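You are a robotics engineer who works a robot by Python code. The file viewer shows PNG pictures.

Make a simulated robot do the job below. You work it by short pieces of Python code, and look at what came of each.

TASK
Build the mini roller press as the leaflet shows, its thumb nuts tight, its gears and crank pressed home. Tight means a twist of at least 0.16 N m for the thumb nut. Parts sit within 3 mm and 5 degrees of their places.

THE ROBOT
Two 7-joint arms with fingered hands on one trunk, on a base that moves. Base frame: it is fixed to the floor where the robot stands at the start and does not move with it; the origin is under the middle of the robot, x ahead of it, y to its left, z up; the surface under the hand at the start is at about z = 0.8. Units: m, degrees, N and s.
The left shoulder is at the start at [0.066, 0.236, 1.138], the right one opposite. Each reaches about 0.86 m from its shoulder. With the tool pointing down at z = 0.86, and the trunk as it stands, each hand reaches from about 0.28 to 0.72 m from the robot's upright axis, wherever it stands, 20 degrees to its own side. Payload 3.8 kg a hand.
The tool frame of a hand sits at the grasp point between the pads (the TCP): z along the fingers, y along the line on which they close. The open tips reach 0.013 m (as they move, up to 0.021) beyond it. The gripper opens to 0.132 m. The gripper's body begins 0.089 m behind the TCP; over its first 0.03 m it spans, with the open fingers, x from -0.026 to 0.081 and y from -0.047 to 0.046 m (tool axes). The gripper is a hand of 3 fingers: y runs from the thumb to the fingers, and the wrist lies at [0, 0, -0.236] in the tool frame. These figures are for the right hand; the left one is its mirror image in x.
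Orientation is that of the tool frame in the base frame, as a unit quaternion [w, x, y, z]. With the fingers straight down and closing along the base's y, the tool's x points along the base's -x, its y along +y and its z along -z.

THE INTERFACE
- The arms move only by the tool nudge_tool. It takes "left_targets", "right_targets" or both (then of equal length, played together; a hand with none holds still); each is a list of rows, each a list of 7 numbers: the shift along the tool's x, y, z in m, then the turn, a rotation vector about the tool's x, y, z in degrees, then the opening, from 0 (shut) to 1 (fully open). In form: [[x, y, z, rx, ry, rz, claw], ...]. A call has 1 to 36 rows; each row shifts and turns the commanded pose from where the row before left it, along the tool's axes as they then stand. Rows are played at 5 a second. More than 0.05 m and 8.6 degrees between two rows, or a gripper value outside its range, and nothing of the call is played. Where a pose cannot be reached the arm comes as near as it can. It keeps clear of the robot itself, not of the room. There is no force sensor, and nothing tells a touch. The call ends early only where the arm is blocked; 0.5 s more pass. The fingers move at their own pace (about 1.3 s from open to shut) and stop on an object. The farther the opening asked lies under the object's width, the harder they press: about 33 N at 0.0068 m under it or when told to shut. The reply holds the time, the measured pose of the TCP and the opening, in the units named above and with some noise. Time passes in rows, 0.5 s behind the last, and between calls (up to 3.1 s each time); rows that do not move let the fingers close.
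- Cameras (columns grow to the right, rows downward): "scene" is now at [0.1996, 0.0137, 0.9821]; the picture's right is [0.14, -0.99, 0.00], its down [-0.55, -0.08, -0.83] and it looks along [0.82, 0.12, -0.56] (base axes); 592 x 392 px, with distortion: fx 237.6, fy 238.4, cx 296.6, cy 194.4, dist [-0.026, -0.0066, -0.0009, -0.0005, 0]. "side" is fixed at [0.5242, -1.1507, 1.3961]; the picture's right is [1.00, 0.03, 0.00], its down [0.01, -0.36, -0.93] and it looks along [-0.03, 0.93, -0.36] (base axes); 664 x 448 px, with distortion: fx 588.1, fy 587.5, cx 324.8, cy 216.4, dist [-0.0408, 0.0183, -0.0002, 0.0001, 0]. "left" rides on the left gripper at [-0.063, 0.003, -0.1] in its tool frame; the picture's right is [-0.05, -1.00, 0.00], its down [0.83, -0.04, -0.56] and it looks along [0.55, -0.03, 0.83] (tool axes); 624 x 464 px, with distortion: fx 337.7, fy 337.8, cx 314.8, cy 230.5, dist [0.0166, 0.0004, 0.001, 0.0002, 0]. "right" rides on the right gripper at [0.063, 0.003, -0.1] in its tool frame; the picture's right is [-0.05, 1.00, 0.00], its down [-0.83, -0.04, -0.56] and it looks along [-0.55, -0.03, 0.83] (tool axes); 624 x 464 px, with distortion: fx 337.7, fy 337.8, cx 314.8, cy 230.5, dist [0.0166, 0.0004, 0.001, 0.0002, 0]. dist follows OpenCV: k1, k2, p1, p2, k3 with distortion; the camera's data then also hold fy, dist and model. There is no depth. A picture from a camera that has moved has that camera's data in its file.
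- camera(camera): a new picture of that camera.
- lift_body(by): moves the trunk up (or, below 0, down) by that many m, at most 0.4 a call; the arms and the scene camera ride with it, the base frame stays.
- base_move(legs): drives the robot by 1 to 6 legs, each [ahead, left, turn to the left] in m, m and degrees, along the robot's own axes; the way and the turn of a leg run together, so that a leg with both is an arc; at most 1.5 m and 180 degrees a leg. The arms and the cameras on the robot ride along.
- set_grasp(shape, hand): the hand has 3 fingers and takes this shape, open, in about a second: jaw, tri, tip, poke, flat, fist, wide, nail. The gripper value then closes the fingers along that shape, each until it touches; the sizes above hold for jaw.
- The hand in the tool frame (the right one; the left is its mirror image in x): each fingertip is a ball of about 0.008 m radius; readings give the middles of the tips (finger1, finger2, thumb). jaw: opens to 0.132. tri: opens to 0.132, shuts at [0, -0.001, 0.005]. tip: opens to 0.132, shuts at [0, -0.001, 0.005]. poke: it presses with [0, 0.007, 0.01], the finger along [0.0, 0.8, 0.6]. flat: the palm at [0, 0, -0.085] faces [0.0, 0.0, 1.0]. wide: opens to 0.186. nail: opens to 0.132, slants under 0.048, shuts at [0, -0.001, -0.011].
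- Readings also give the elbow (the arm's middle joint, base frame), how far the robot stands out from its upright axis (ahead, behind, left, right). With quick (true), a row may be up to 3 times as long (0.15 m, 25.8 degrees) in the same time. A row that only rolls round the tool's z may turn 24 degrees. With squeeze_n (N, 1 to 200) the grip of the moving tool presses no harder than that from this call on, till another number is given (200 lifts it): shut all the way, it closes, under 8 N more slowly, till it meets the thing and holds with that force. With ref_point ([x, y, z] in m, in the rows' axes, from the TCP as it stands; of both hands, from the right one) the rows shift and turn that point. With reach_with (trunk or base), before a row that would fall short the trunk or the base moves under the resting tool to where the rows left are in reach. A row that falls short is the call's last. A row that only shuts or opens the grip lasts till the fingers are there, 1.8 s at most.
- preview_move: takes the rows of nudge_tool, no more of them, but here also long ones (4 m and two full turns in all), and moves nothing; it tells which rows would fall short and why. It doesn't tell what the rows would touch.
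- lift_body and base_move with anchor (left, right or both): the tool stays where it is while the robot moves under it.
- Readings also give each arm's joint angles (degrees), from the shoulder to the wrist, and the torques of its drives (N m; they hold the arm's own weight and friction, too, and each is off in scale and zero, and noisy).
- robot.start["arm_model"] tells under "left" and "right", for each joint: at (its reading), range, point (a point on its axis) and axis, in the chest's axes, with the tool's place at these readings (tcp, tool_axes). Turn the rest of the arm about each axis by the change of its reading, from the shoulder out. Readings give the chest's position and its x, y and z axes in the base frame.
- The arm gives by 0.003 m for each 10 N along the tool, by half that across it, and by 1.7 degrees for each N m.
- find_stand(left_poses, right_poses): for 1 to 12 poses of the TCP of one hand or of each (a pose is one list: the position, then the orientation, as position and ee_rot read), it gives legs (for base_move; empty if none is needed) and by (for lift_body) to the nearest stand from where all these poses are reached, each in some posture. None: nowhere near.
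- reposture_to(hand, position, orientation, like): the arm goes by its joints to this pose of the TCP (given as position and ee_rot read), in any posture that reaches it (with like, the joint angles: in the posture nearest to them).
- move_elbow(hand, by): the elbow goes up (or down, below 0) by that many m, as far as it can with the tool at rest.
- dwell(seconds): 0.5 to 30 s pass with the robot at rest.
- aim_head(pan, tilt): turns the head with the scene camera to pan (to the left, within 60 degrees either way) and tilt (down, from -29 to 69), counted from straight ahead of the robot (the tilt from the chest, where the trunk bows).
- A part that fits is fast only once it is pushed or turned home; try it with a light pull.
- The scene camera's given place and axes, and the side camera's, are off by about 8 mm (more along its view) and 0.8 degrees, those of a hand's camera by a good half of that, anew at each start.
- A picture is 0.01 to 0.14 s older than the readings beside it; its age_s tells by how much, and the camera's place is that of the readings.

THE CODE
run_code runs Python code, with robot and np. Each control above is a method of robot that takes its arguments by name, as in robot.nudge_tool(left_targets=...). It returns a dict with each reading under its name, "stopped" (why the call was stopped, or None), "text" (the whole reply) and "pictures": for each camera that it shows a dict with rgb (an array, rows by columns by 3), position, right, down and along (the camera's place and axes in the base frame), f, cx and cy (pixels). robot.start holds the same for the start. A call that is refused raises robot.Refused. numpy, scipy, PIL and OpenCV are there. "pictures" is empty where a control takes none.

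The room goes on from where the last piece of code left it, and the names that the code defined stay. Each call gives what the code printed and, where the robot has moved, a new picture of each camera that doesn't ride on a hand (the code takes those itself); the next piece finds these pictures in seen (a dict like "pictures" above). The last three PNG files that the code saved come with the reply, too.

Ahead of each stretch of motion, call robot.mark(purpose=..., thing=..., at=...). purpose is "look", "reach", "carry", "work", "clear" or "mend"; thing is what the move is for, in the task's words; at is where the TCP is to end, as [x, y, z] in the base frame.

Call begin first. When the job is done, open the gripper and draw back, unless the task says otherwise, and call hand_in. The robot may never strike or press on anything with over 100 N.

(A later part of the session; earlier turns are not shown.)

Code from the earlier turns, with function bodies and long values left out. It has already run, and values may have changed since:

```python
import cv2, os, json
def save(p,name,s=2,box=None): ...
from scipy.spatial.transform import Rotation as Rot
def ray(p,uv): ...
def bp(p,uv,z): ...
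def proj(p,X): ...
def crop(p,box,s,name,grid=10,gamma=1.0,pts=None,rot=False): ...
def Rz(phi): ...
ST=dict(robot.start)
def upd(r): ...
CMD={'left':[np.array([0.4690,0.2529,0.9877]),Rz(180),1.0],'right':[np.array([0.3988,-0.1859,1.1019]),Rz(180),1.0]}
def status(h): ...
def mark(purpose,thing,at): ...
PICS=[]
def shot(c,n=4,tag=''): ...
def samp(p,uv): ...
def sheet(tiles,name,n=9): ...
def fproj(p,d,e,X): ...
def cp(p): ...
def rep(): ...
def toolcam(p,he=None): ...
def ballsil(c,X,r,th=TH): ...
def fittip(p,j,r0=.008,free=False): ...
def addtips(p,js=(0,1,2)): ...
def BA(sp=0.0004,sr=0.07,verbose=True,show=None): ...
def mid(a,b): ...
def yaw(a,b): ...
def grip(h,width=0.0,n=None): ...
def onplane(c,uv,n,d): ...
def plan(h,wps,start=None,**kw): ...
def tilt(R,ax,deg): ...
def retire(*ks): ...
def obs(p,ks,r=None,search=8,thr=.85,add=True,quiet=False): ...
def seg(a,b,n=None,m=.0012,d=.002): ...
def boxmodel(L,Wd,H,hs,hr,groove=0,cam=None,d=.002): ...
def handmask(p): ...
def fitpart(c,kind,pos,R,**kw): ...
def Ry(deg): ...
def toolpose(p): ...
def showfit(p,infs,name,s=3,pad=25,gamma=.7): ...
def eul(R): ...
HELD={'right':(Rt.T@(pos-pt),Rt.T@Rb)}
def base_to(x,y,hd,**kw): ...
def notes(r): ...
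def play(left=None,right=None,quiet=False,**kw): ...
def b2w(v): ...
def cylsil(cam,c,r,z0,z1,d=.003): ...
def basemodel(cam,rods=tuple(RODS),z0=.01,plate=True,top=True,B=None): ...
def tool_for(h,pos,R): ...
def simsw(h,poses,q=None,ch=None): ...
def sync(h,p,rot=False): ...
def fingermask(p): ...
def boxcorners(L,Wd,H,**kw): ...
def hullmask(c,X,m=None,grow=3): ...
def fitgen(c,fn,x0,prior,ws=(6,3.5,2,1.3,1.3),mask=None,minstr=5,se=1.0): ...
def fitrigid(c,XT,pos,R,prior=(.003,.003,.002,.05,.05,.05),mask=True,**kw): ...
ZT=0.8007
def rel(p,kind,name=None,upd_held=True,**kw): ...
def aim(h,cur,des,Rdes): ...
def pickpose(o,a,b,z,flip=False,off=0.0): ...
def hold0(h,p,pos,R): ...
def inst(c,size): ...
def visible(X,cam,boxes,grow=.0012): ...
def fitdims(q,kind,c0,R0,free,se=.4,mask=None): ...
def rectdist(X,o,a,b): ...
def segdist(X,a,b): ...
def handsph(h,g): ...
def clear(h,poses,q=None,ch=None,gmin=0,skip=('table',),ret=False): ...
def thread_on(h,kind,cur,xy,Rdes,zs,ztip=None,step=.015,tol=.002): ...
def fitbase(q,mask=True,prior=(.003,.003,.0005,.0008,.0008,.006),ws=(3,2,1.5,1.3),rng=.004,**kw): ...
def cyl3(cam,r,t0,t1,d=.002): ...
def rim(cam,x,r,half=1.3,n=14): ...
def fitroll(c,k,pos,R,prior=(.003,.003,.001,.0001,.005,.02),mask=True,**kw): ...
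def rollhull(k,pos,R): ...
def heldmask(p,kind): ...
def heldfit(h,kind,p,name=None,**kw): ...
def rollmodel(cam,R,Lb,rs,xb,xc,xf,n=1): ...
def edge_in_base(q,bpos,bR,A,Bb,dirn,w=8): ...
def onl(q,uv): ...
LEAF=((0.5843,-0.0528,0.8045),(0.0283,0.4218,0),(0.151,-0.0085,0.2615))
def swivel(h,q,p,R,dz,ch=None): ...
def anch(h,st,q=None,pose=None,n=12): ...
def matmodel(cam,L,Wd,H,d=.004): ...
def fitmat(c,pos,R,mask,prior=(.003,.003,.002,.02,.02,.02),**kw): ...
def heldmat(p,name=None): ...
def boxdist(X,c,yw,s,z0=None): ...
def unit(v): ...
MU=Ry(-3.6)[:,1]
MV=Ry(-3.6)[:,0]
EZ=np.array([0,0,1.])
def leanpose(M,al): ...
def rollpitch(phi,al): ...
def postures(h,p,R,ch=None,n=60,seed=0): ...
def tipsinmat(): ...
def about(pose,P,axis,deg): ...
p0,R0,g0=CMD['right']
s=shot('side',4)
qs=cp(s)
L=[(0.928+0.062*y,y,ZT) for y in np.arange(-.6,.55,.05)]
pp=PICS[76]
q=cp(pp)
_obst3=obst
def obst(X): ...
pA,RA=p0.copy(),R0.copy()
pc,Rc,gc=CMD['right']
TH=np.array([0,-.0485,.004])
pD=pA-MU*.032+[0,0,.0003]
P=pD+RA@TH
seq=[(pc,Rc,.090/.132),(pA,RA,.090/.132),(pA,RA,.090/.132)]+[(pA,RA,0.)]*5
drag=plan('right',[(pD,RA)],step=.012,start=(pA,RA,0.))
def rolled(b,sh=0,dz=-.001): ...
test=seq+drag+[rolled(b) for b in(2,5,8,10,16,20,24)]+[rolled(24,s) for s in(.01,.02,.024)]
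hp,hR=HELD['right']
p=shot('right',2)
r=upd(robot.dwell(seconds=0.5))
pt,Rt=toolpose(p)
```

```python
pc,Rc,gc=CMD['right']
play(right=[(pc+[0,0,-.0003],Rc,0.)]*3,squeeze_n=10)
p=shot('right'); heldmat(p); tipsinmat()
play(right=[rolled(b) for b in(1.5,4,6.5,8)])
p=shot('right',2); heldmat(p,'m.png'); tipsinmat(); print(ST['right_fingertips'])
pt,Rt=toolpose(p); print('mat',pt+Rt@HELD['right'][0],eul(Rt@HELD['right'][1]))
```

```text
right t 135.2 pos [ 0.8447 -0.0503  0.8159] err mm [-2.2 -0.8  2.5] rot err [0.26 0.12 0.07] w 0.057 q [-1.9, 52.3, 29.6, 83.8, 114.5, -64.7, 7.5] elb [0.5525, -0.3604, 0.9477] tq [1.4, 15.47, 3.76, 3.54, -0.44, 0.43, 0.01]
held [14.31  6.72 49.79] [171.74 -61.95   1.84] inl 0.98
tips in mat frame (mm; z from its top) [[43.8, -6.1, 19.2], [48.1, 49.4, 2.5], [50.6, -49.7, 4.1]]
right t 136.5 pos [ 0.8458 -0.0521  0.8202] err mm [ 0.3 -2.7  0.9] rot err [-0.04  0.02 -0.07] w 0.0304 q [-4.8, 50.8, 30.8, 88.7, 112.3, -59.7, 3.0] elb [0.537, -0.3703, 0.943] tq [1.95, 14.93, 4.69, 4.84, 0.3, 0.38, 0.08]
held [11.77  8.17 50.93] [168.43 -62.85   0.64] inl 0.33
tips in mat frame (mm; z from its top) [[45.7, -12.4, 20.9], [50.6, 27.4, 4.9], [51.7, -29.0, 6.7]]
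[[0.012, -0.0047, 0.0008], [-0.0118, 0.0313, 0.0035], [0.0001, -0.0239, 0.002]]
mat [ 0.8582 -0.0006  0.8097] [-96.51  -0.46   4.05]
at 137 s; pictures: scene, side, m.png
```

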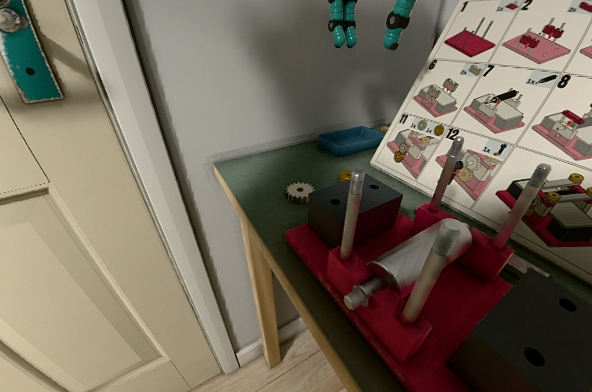

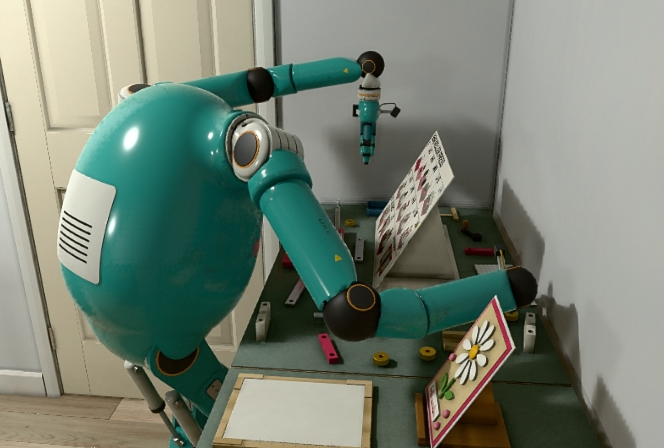

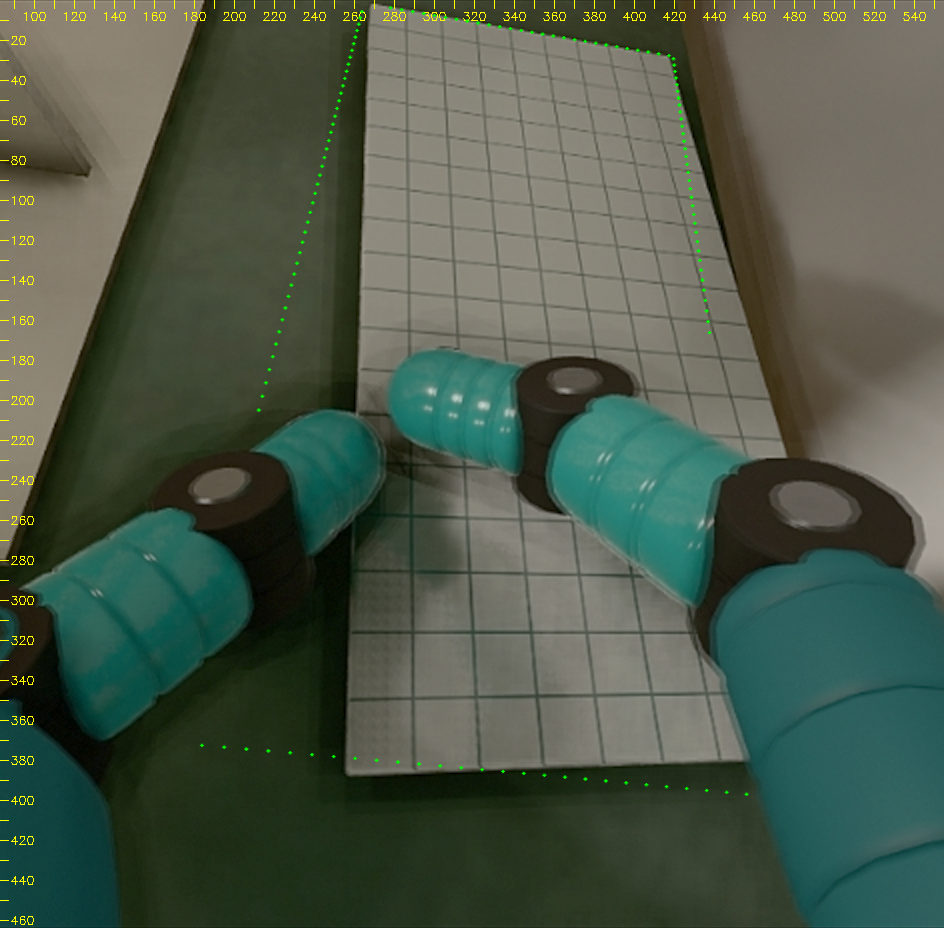

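```python
pc,Rc,gc=CMD['right']
mark('mend','mat',pc+[-.006,0,.022])
play(right=[(pc+[-.003,0,.008],Rc,.046/.132),(pc+[-.006,0,.018],Rc,.046/.132),(pc+[-.006,0,.022],Rc,.046/.132)])
p=shot('right',2); q=cp(p)
def findmat(p,pos0,yw0,name='m.png'):
    q=cp(p); best=None
    for dy in(-3,0,3):
        for dx in(-.005,0,.005):
            r_=fitrigid(q,matmodel(np.zeros(3),.19,.088,.006,d=.003),np.array(pos0)+[dx,0,0],Ry(yw0+dy),prior=(.01,.01,.002,.005,.005,.1),mask=fingermask(p),ws=(14,8,5,3,2,1.3))
            if best is None or r_[2]['inl']>best[2]['inl']: best=r_
    pos,R,inf=best; print('mat',pos,eul(R),'inl %.2f'%inf['inl'],'tool',toolpose(p)[0]); showfit(q,[inf],name,2,pad=160); return pos,R
MAT=findmat(p,(0.870,0.0,0.8062),-90)
```

```text
right t 137.6 pos [ 0.8405 -0.0516  0.8403] err mm [ 1.  -2.2 -1. ] rot err [-0.04  0.02 -0.07] w 0.0453 q [-7.0, 52.0, 32.9, 92.5, 112.5, -59.3, 6.4] elb [0.5378, -0.3817, 0.9546] tq [2.18, 15.05, 4.77, 4.9, 0.38, 0.23, 0.04]
mat [0.8706 0.0005 0.8066] [-89.56  -0.07   0.01] inl 0.94 tool [ 0.8396 -0.0507  0.8415]
at 138 s; pictures: scene, side, m.png
```

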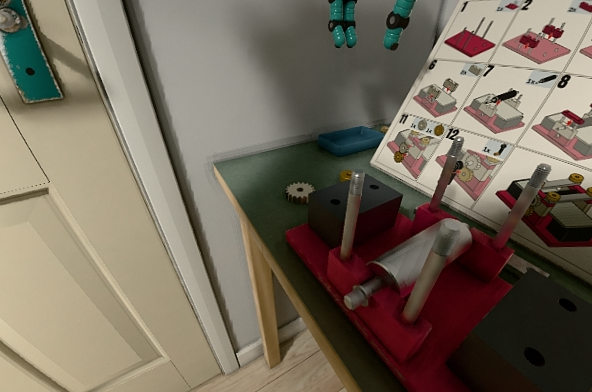

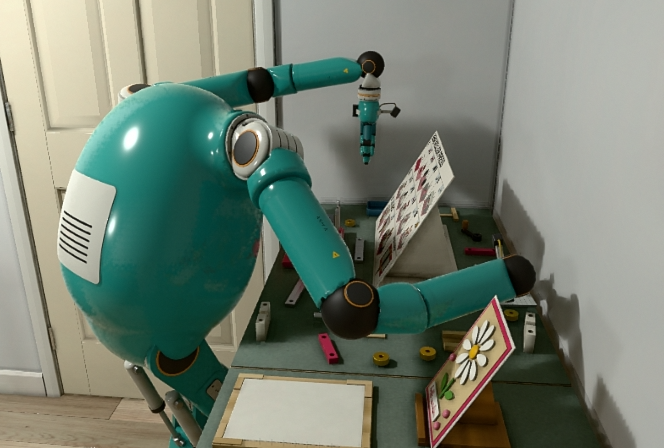

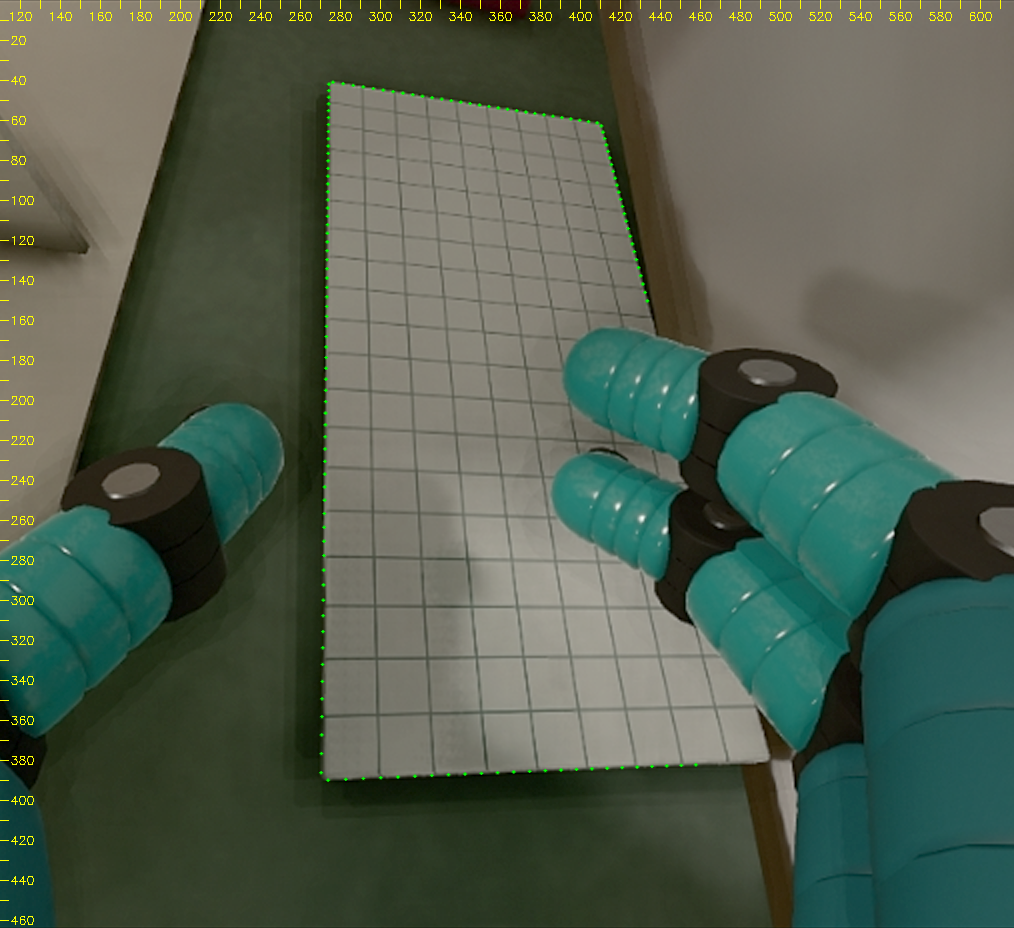

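```python
from PIL import Image
def enh(p,g=0.6,k=1.0): return np.clip(255*(k*p['rgb'].astype(float)/255)**g,0,255).astype(np.uint8)
ims=[enh(PICS[i]) for i in (64,65,69,75)]
Image.fromarray(np.vstack([np.hstack(ims[:2]),np.hstack(ims[2:])])).save('a.png')
s=shot('side',8)
crop(s,(476,190,516,240),22,'c1.png',gamma=0.7)
sc=shot('scene',6); crop(sc,(300,0,480,200),6,'c2.png',gamma=0.8)
```

```text
at 138 s; pictures: a.png, c1.png, c2.png
```

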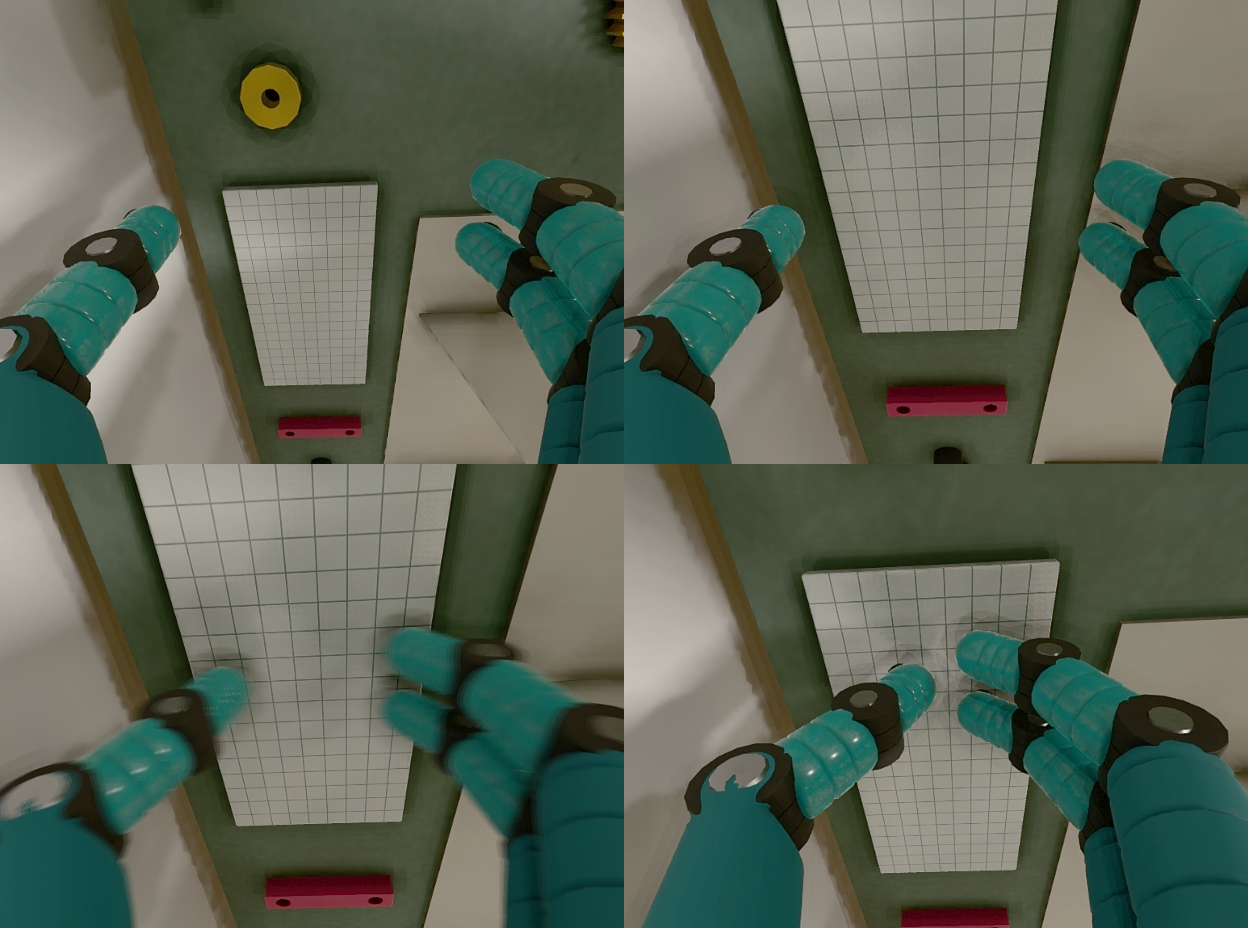

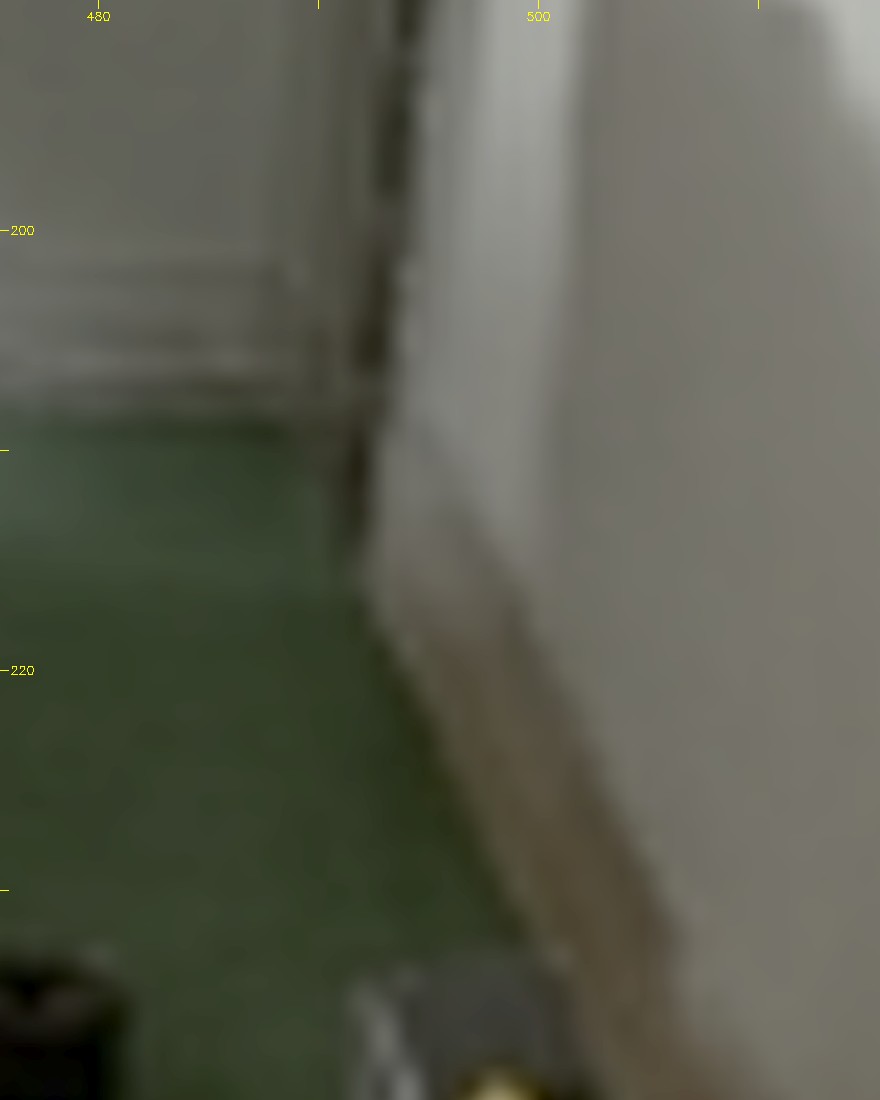

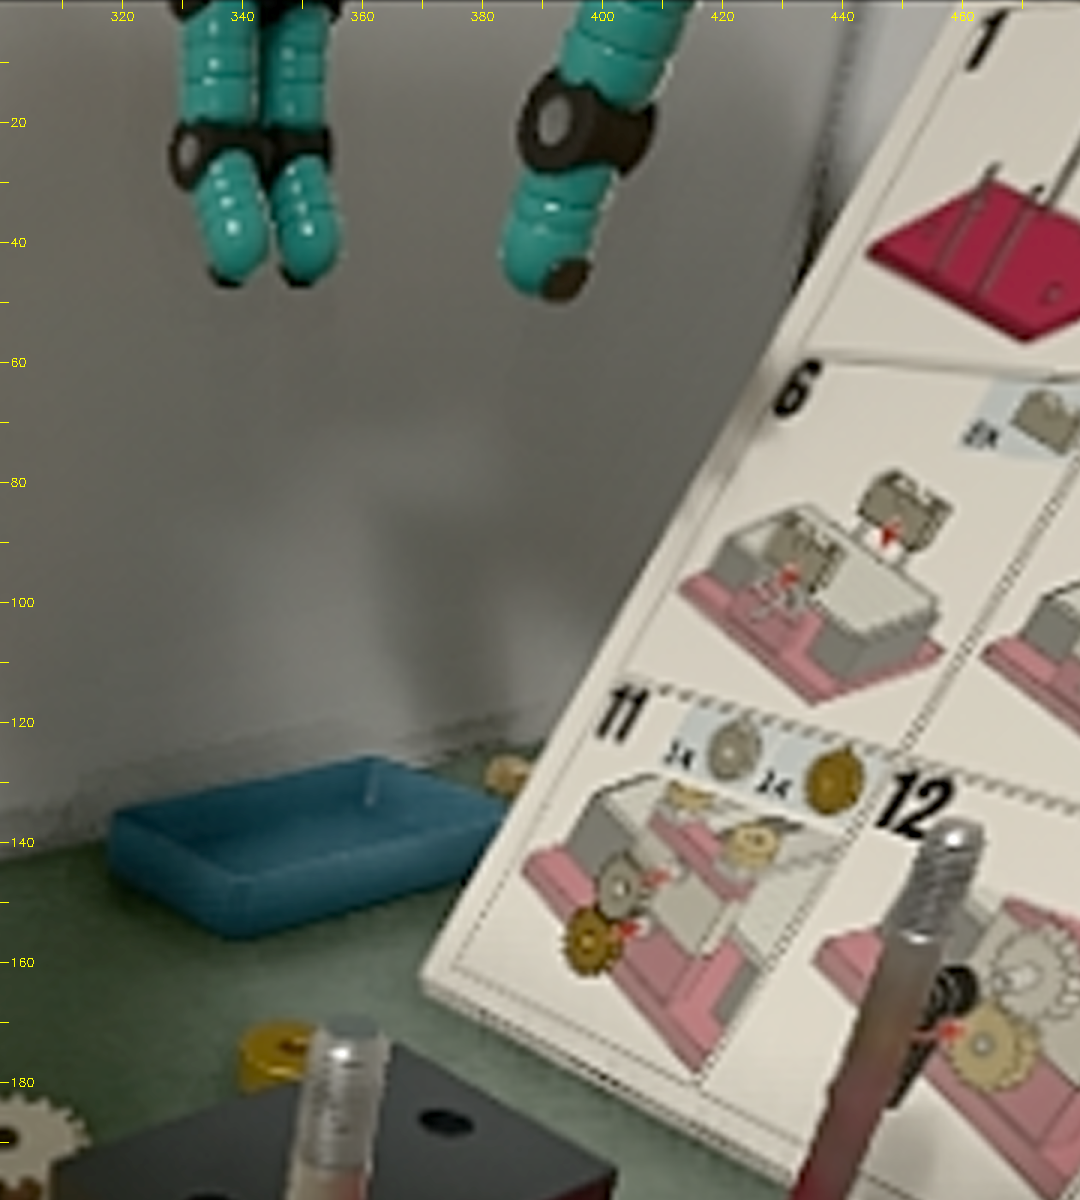

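```python
from scipy.ndimage import gaussian_filter, map_coordinates
ids=[i for i in range(64,len(PICS)) if PICS[i]['cam']=='right']
print([(i,float(PICS[i]['t']),np.round(cp(PICS[i])['position'],3).tolist()) for i in ids])
def warp(p,x0,ys,zs):
    q=cp(p); Y,Z=np.meshgrid(ys,zs); X=np.c_[(x0+.062*Y).ravel(),Y.ravel(),Z.ravel()]
    uv=proj(q,X); g=np.log(p['rgb'].astype(float).mean(2)+5)
    v=map_coordinates(g,[uv[:,1],uv[:,0]],order=1,cval=np.nan); m=map_coordinates(fingermask(p).astype(float),[uv[:,1],uv[:,0]],order=0,cval=1)
    v[m>0]=np.nan; return v.reshape(Y.shape)
ys=np.arange(-.13,.22,.0003); zs=np.arange(.81,.765,-.0003)
rows=[]
for i in (64,65,70,75,76,ids[-1]):
    w=warp(PICS[i],.930,ys,zs); w=np.nan_to_num((w-np.nanpercentile(w,2))/(np.nanpercentile(w,98)-np.nanpercentile(w,2)))
    rows.append(np.clip(w*255,0,255).astype(np.uint8)); rows.append(np.full((4,len(ys)),255,np.uint8))
Image.fromarray(np.vstack(rows)).save('a.png')
```

```text
[(64, 98.9, [0.825, -0.176, 0.978]), (65, 100.4, [0.839, -0.056, 0.935]), (66, 102.0, [0.844, -0.06, 0.904]), (67, 103.2, [0.842, -0.059, 0.904]), (68, 104.2, [0.843, -0.059, 0.905]), (69, 105.7, [0.841, -0.059, 0.917]), (70, 107.2, [0.841, -0.059, 0.917]), (71, 107.2, [0.841, -0.059, 0.917]), (72, 110.3, [0.845, -0.057, 0.904]), (73, 111.0, [0.846, -0.057, 0.904]), (74, 112.7, [0.838, -0.12, 0.926]), (75, 112.7, [0.838, -0.12, 0.926]), (76, 122.1, [0.838, -0.07, 0.925]), (77, 123.4, [0.84, -0.068, 0.913]), (78, 124.9, [0.839, -0.069, 0.913]), (79, 126.2, [0.84, -0.069, 0.913]), (80, 129.5, [0.839, -0.069, 0.912]), (82, 133.9, [0.838, -0.101, 0.912]), (83, 133.9, [0.838, -0.101, 0.912]), (84, 135.2, [0.836, -0.101, 0.911]), (85, 136.5, [0.824, -0.101, 0.915]), (86, 137.6, [0.817, -0.1, 0.936])]
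at 138 s; pictures: a.png
```

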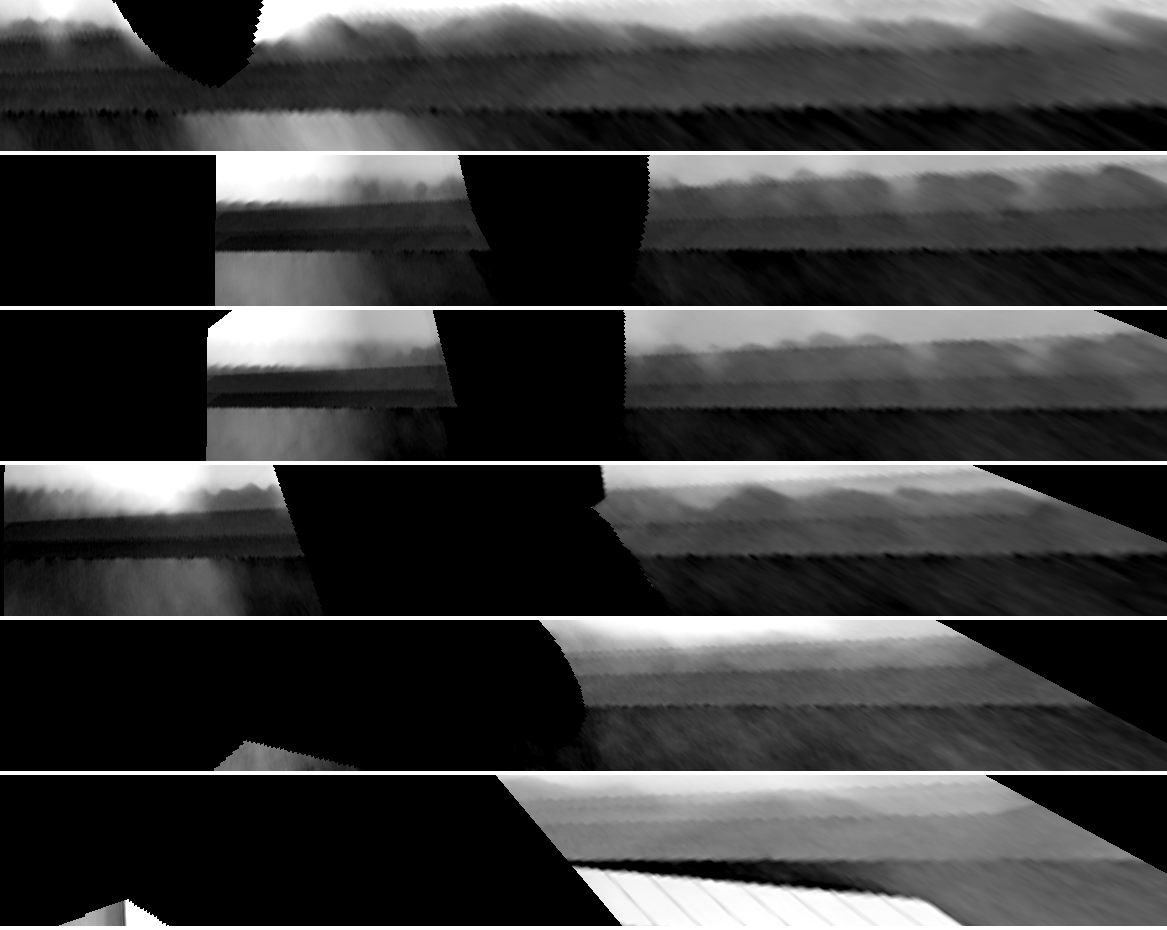

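```python
print(LEAF)
def onwall(q,uv,x0):
    d=ray(q,uv); d=d[1] if isinstance(d,tuple) else d; c=q['position']; t=(x0+.062*c[1]-c[0])/(d[0]-.062*d[1]); return c+t*d
qs=cp(s); TL=np.array(LEAF[0])+np.array(LEAF[1])+np.array(LEAF[2]); TR=np.array(LEAF[0])+np.array(LEAF[2])
# table's back edge from hand pictures
E=[]
for i in (64,65,70,75,76,77):
    w=warp(PICS[i],.930,ys,zs); q=cp(PICS[i])
    for j in range(0,len(ys),40):
        col=w[60:135,j:j+20].mean(1)
        if np.isnan(col).any(): continue
        a=PICS[i]['rgb'].astype(float); Y=ys[j]; X=np.c_[np.full(len(zs),.930+.062*Y),np.full(len(zs),Y),zs]; uv=proj(q,X)
        rg=map_coordinates(gaussian_filter(a[...,0]-a[...,1],1),[uv[:,1],uv[:,0]],order=1); k=np.argmin(np.gradient(gaussian_filter(rg,3))[50:140])+50
        E.append((i,*bp(q,uv[k],ZT)[:2]))
E=np.array(E); A=np.c_[np.ones(len(E)),E[:,2]]; co=np.linalg.lstsq(A,E[:,1],rcond=None)[0]; print('edge',co,'rms',(A@co-E[:,1]).std(),[(i,round((E[:,1]-A@co)[E[:,0]==i].mean()*1000,1)) for i in np.unique(E[:,0])])
for x0 in (.925,.93,.935,.94,.945,.95,.955):
    S=onwall(qs,(505,178),x0); d=S-TL; sl=-d[2]/(d[0]-.062*d[1]); g=x0-co[0]
    app=[]
    for i in (64,65,70,75):
        c=cp(PICS[i])['position']; cx=c[0]-.062*c[1]; zt=ZT-g*sl; app.append(zt+(c[2]-zt)*(x0-.930)/(x0-cx))
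    print(x0,'shadow tip',S.round(3),'slope %.2f gap %.1f'%(sl,g*1000),'shadow line would show at z',np.round(app,4),'(seen .801 .800 .7965 .800)')
```

```text
((0.5843, -0.0528, 0.8045), (0.0283, 0.4218, 0), (0.151, -0.0085, 0.2615))
edge [0.9189 0.0627] rms 0.0007711178668195468 [(np.float64(64.0), np.float64(0.1)), (np.float64(65.0), np.float64(0.2)), (np.float64(70.0), np.float64(-1.5)), (np.float64(75.0), np.float64(0.6)), (np.float64(76.0), np.float64(1.0)), (np.float64(77.0), np.float64(0.1))]
Traceback (most recent call last):
  File "code104", line 18, in <module>
    S=onwall(qs,(505,178),x0); d=S-TL; sl=-d[2]/(d[0]-.062*d[1]); g=x0-co[0]
  File "code104", line 4, in onwall
    d=ray(q,uv); d=d[1] if isinstance(d,tuple) else d; c=q['position']; t=(x0+.062*c[1]-c[0])/(d[0]-.062*d[1]); return c+t*d
                                                                                                         ~^^^
IndexError: index 1 is out of bounds for axis 0 with size 1
at 138 s; pictures: none, as the robot has not moved
```

```python
def onwall(q,uv,x0):
    d=np.ravel(ray(q,uv)); c=q['position']; t=(x0+.062*c[1]-c[0])/(d[0]-.062*d[1]); return c+t*d
for x0 in (.925,.93,.935,.94,.945,.95,.955):
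    S=onwall(qs,(505,178),x0); d=S-TL; sl=-d[2]/(d[0]-.062*d[1]); g=x0-co[0]
    app=[]
    for i in (64,65,70,75):
        c=cp(PICS[i])['position']; cx=c[0]-.062*c[1]; zt=ZT-g*sl; app.append(zt+(c[2]-zt)*(x0-.930)/(x0-cx))
    print(x0,'shadow tip',S.round(3),'dir',unit(d).round(2),'slope %.2f gap %.1f'%(sl,g*1000),'shadow line would show at z',np.round(app,4),'(seen .801 .800 .7965 .800)')
# the room's corner from two cameras
qc=cp(sc)
for uvs,uvc in(((496.5,165),(440,20)),):
    ds=np.ravel(ray(qs,uvs)); dc=np.ravel(ray(qc,uvc)); t=np.linalg.solve(np.c_[ds[:2],-dc[:2]],(qc['position']-qs['position'])[:2]); C=qs['position']+t[0]*ds; print('corner',C,'x0',C[0]-.0627*C[1])
crop(s,(480,0,530,215),5,'c1.png',gamma=0.8)
```

```text
0.925 shadow tip [0.946 0.346 0.94 ] dir [ 0.82 -0.07 -0.57] slope 0.69 gap 6.1 shadow line would show at z [0.7863 0.7881 0.789  0.7884] (seen .801 .800 .7965 .800)
0.93 shadow tip [0.953 0.368 0.933] dir [ 0.82  0.03 -0.57] slope 0.70 gap 11.1 shadow line would show at z [0.7929 0.7929 0.7929 0.7929] (seen .801 .800 .7965 .800)
0.935 shadow tip [0.959 0.391 0.926] dir [ 0.81  0.13 -0.58] slope 0.72 gap 16.1 shadow line would show at z [0.7986 0.7969 0.7961 0.7967] (seen .801 .800 .7965 .800)
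0.94 shadow tip [0.966 0.414 0.919] dir [ 0.79  0.21 -0.57] slope 0.74 gap 21.1 shadow line would show at z [0.8037 0.8004 0.7989 0.8   ] (seen .801 .800 .7965 .800)
0.945 shadow tip [0.972 0.437 0.912] dir [ 0.77  0.28 -0.57] slope 0.75 gap 26.1 shadow line would show at z [0.8081 0.8035 0.8013 0.8029] (seen .801 .800 .7965 .800)
0.95 shadow tip [0.979 0.46  0.905] dir [ 0.75  0.35 -0.56] slope 0.77 gap 31.1 shadow line would show at z [0.8121 0.8061 0.8033 0.8053] (seen .801 .800 .7965 .800)
0.955 shadow tip [0.985 0.483 0.898] dir [ 0.73  0.4  -0.55] slope 0.78 gap 36.1 shadow line would show at z [0.8156 0.8084 0.8051 0.8075] (seen .801 .800 .7965 .800)
corner [0.963  0.5076 0.9303] x0 0.9312088820135616
at 138 s; pictures: c1.png
```

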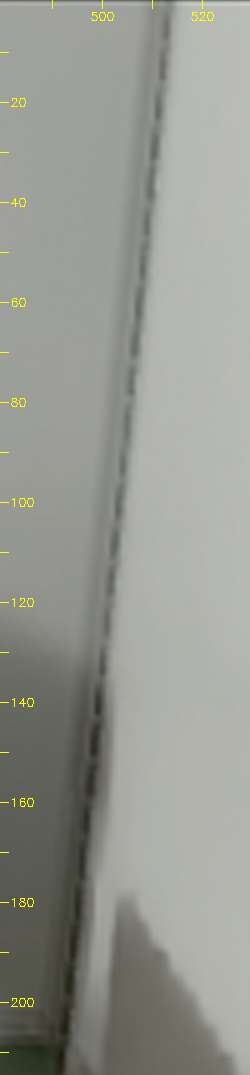

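```python
_obst4=obst
WALL=0.9389
def obst(X):
    D=_obst4(X); D['backwall']=WALL+0.0627*X[:,1]-X[:,0]; return D
def beyond(X): X=np.atleast_2d(X); return (X[:,0]-0.9189-0.0627*X[:,1])*0.998
pc,Rc,gc=CMD['right']
S=handsph('right',1.0); X=pc+S[:,:3]@Rc.T; ext=beyond(X)+S[:,3]; k=np.argsort(-ext)[:5]; print(S[k].round(4),ext[k]*1000)
MATP=MAT
def where(name=None):
    """hand pose from the mat seen lying still"""
    p=shot('right',2); pt,Rt=toolpose(p); c=toolcam(p)
    hp,hR,inf=fitrigid(c,matmodel(np.zeros(3),.19,.088,.006,d=.003),Rt.T@(MATP[0]-pt),Rt.T@MATP[1],prior=(.004,.004,.003,.004,.004,.004),mask=fingermask(p),ws=(10,6,3,2,1.3))
    R_=MATP[1]@hR.T; p_=MATP[0]-R_@hp; T=p_+np.array(ST['right_fingertips'])@R_.T
    print('tool',p_,'minus cmd',np.round((p_-CMD['right'][0])*1000,2),'tips beyond edge',np.round(beyond(T)*1000,1),'z',np.round((T[:,2]-ZT)*1000,1),'inl %.2f'%inf['inl'])
    if name: save(p,name,2)
    return p
d0=0.015-ext.max()
mark('look','wall behind the mat',pc+MV*(d0+.006))
ps=plan('right',[(pc+MV*d0,Rc,0.132)],step=.006); clear('right',ps)
play(right=ps+[ps[-1]]*2); p=where('a.png')
```

```text
[[-0.012   0.074   0.005   0.008 ]
 [-0.0123  0.0723  0.0002  0.0083]
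 [-0.0127  0.0707 -0.0047  0.0087]
 [-0.013   0.069  -0.0095  0.009 ]
 [-0.013   0.069  -0.0095  0.009 ]] [6.7747 5.2253 3.676  2.1266 2.1266]
right n 4 ikerr 0.0000 q end [ -6.  53.  32.  91. 113. -60.   6.] elbow [ 0.543 -0.375  0.954] {'hand-backwall': (5, 3), 'hand-w2': (24, 3), 'hand-n3': (41, 1), 'hand-chan': (30, 0), 'hand-lplate': (8, 3), 'arm-card': (34, 3)}
right t 139.8 pos [ 0.8437 -0.0515  0.8414] err mm [-4.  -1.5  0.1] rot err [-0.06  0.29  0.09] w 0.1316 q [-6.0, 52.4, 32.6, 91.0, 112.8, -60.1, 6.1] elb [0.5383, -0.3725, 0.9526] tq [2.78, 16.59, 6.83, 3.18, 0.07, 2.01, -0.01]
tool [ 0.8435 -0.0507  0.8412] minus cmd [-4.17 -0.79 -0.09] tips beyond edge [  -2.8   -2.2 -145.6] z [65.3 43.  21.1] inl 0.99
at 140 s; pictures: scene, side, a.png
```

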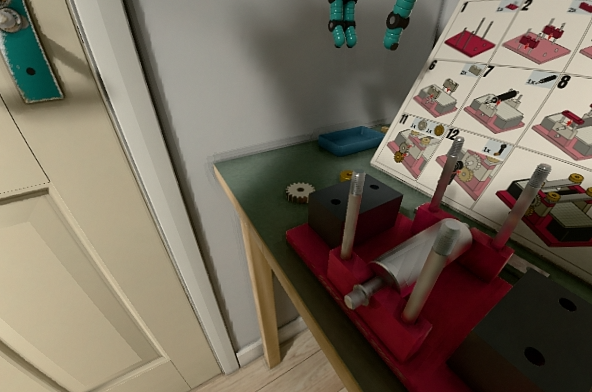

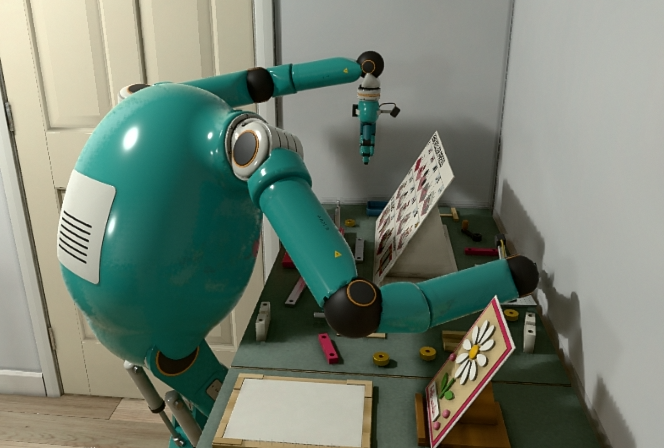

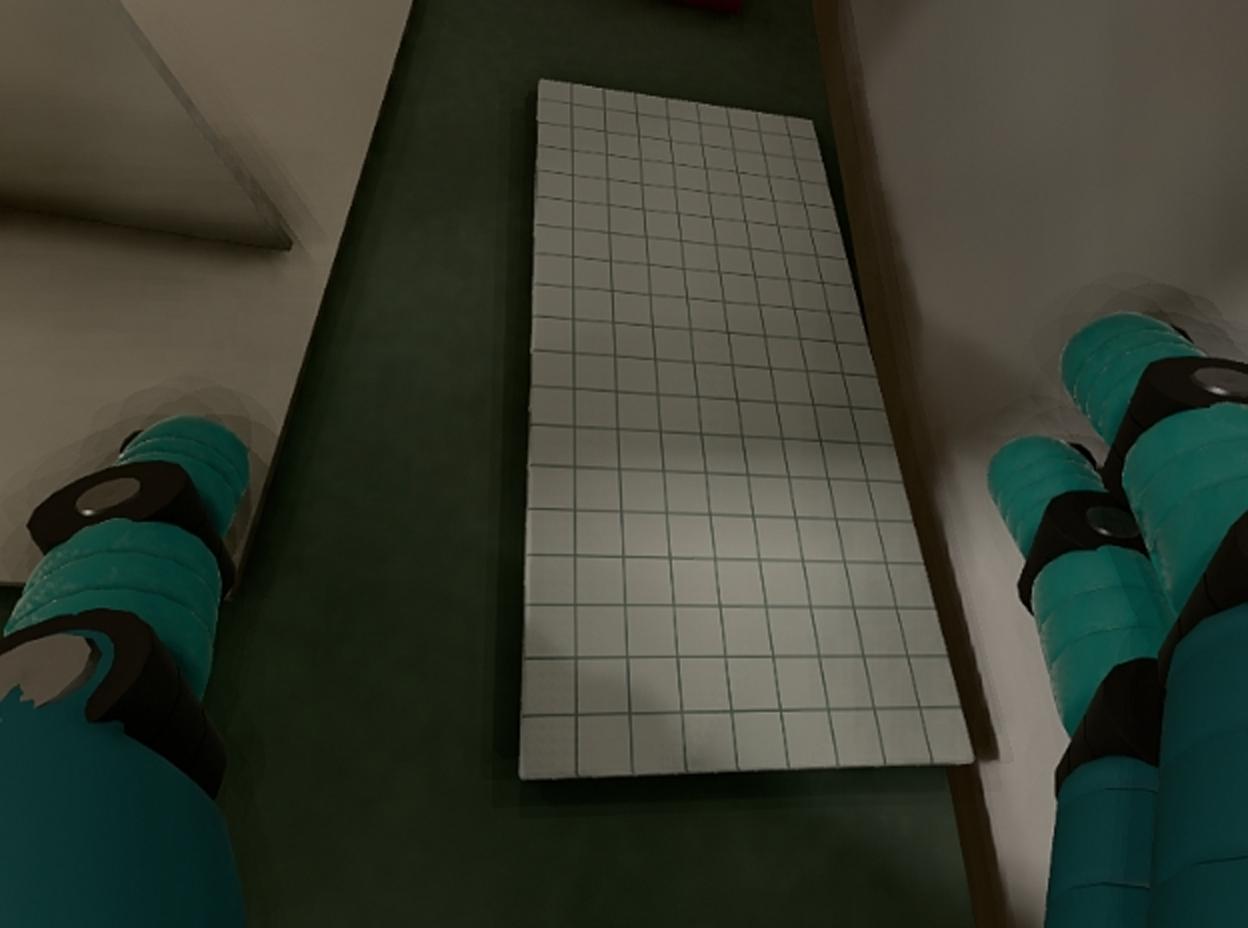

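```python
print(ST['right_fingertips'])
pc,Rc,gc=CMD['right']
play(right=[(pc-MV*.006,Rc,.110/.132),(pc-MV*.009,Rc,.070/.132),(pc-MV*.009,Rc,.060/.132)])
p=where('a.png'); print(ST['right_fingertips'])
m=MATP; C=m[0]+np.array([[sx*.095,sy*.044,0] for sx in(-1,1) for sy in(-1,1)])@m[1].T; print(C,beyond(C)*1000)
```

```text
[[0.012, 0.0737, 0.0053], [-0.012, 0.0686, 0.0066], [0.0002, -0.0759, 0.0043]]
right t 142.2 pos [ 0.8367 -0.0509  0.8416] err mm [-2.  -1.5  0.3] rot err [ 0.08 -0.01 -0.17] w 0.0602 q [-7.1, 51.8, 33.0, 92.9, 112.4, -59.2, 6.7] elb [0.5362, -0.3792, 0.9514] tq [1.64, 14.99, 4.76, 5.38, 0.34, 0.33, 0.05]
tool [ 0.8382 -0.0499  0.8418] minus cmd [-0.47 -0.5   0.52] tips beyond edge [ -43.   -37.4 -116.3] z [57.5 37.2 29.1] inl 0.99
[[0.0116, 0.0377, 0.0052], [-0.0124, 0.0379, 0.0048], [-0.0003, -0.0405, 0.0048]]
[[ 0.8259  0.0951  0.8065]
 [ 0.9139  0.0958  0.8065]
 [ 0.8274 -0.0949  0.8067]
 [ 0.9154 -0.0942  0.8067]] [-98.7478 -10.9682 -85.4173   2.3623]
at 142 s; pictures: scene, side, a.png
```

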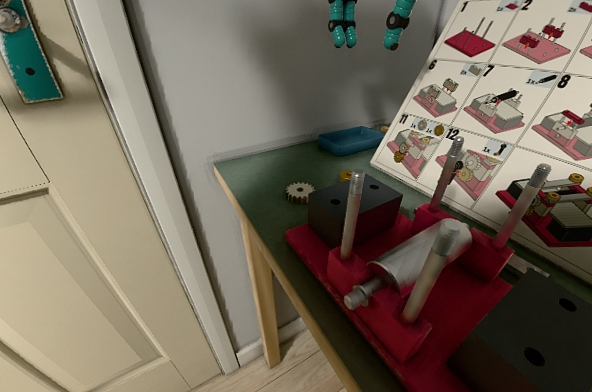

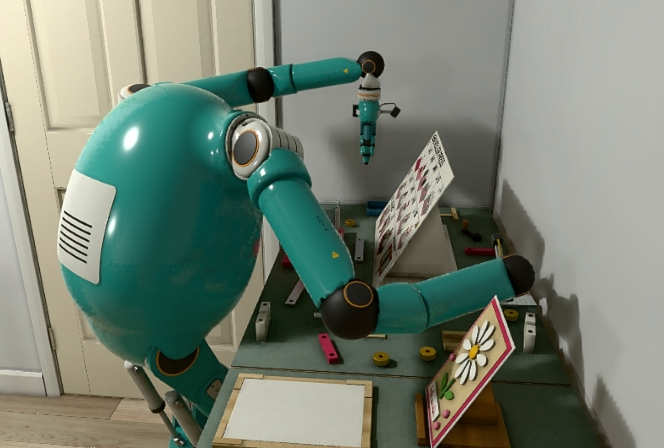

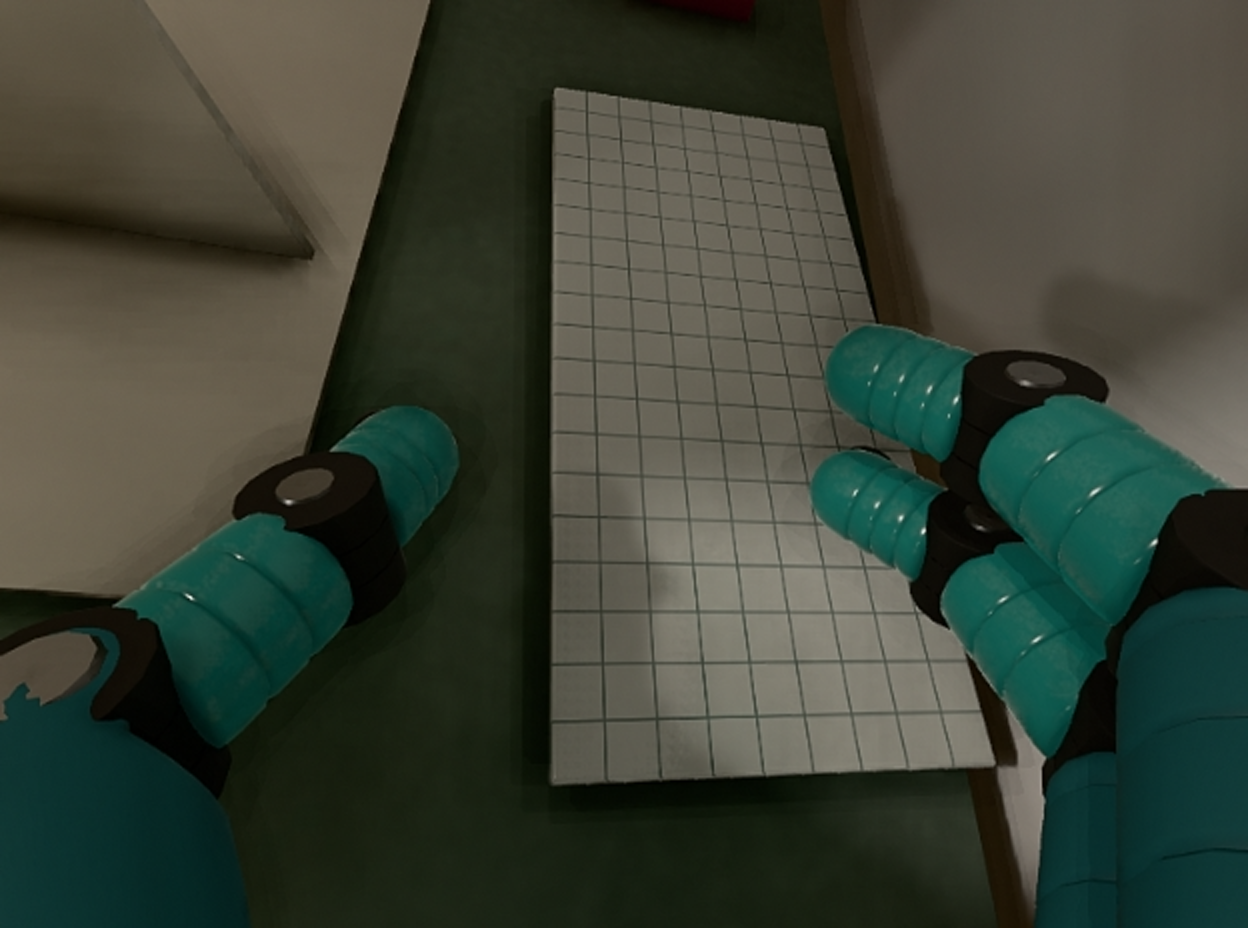

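```python
WALL=0.9264
def overlay(p,segs,name,s=2):
    q=cp(p); im=cv2.resize(enh(p,.7),None,fx=s,fy=s,interpolation=cv2.INTER_CUBIC)
    for a,b in segs:
        X=np.linspace(a,b,40); X=X[(X-q['position'])@q['along']>.02]
        if len(X): 
            for u_,v_ in proj(q,X):
                if abs(u_)<2000 and abs(v_)<2000: cv2.circle(im,(int((u_+.5)*s),int((v_+.5)*s)),1,(255,0,0),-1)
    Image.fromarray(im).save(name)
def rectsegs(o,a,b): o,a,b=map(np.array,(o,a,b)); return [(o,o+a),(o,o+b),(o+a,o+a+b),(o+b,o+a+b)]
PROP=((0.769,0.023,0.805),(0.017,0.27,0),(-0.06,0.004,0.215))
segs=rectsegs(*PROP)+rectsegs(*LEAF)
overlay(PICS[76],segs,'a.png'); overlay(PICS[64],segs,'b.png'); overlay(s,segs,'c.png')
def RZ(phi,lean=0,roll=0):
    """tool down at azimuth phi; lean: wrist toward the wall; roll: +u side up"""
    return Rot.from_rotvec(MV*np.radians(roll)).as_matrix()@Rot.from_rotvec(MU*np.radians(lean)).as_matrix()@Rz(phi)
n3=np.array([0.8501,-0.1428,0]); n3b=np.array([0.809,-0.077,0])
wpA=[((0.835,-0.09,0.865),Rot.from_rotvec(MV*np.radians(35)).as_matrix()@Rz(115),0.05),(n3+[-.002,0,0.85],Rz(155),0.044),(n3+[0,0,0.832],Rz(155),0.044)]
psA=plan('right',wpA,step=.03); oA=clear('right',psA,ret=True)
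psB=plan('right',[(n3+[0,0,.8145],Rz(155)),(n3+[-.005,.005,.828],Rz(160)),(n3b+[0,-.005,.828],Rz(192)),(n3b+[0,0,.8145],Rz(195))],step=.02,start=psA[-1]); oB=clear('right',psB,q=oA[-1][0],ret=True)
FA=np.array([-.012,.074,.005]); TB=np.array([0,-.075,.004])
def twopose(A,T,lean):
    """pose with finger A's middle at A and the thumb's middle on the line to T"""
    d=unit(FA-TB); n=unit(np.array([0,0,1.])-d*d[2]); Am=np.c_[np.cross(d,n),d,n]
    D=unit(np.array(A)-np.array(T)); N=-np.sin(np.radians(lean))*MV-np.cos(np.radians(lean))*EZ; N=unit(N-D*(D@N)); R=np.c_[np.cross(D,N),D,N]@Am.T
    return np.array(A)-R@FA,R,1.0
keys=[twopose((.812,.069,ZT+.02),(.782,-.077,ZT+.024),14),twopose((.816,.069,ZT+.007),(.782,-.077,ZT+.0095),14),twopose((.838,.064,ZT+.007),(.782,-.077,ZT+.0095),14),twopose((.843,.062,ZT+.035),(.782,-.077,ZT+.0095),6),twopose((.843,.066,ZT+.035),(.826,-.077,ZT+.0095),6)]
psC=plan('right',[(k[0],k[1],.132) for k in keys],step=.015,start=psB[-1]); oC=clear('right',psC,q=oB[-1][0],ret=True)
```

```text
right n 14 ikerr 0.0002 q end [ -4.  92.  11.  93.  92. -77. -15.] elbow [ 0.642 -0.347  1.135] {'hand-backwall': (19, 13), 'hand-w2': (21, 13), 'hand-n3': (10, 13), 'hand-chan': (19, 13), 'hand-lplate': (29, 0), 'arm-card': (35, 0), 'arm-backwall': (20, 9)}
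right n 9 ikerr 0.0002 q end [ 11.  90.  -4. 103.  87. -78. -40.] elbow [ 0.657 -0.326  1.116] {'hand-leaflet': (35, 7), 'hand-backwall': (19, 0), 'hand-w2': (21, 0), 'hand-n3': (1, 2), 'hand-chan': (15, 1), 'hand-lplate': (7, 8), 'arm-leaflet': (29, 8), 'arm-backwall': (25, 0)}
right n 13 ikerr 0.0001 q end [ 26.  82.  -9.  93.  91. -81. -30.] elbow [ 0.673 -0.294  1.075] {'hand-leaflet': (37, 0), 'hand-prop': (10, 3), 'hand-backwall': (29, 7), 'hand-n3': (20, 0), 'hand-lplate': (6, 7), 'arm-leaflet': (21, 4), 'arm-backwall': (29, 7)}
at 142 s; pictures: a.png, b.png, c.png
```

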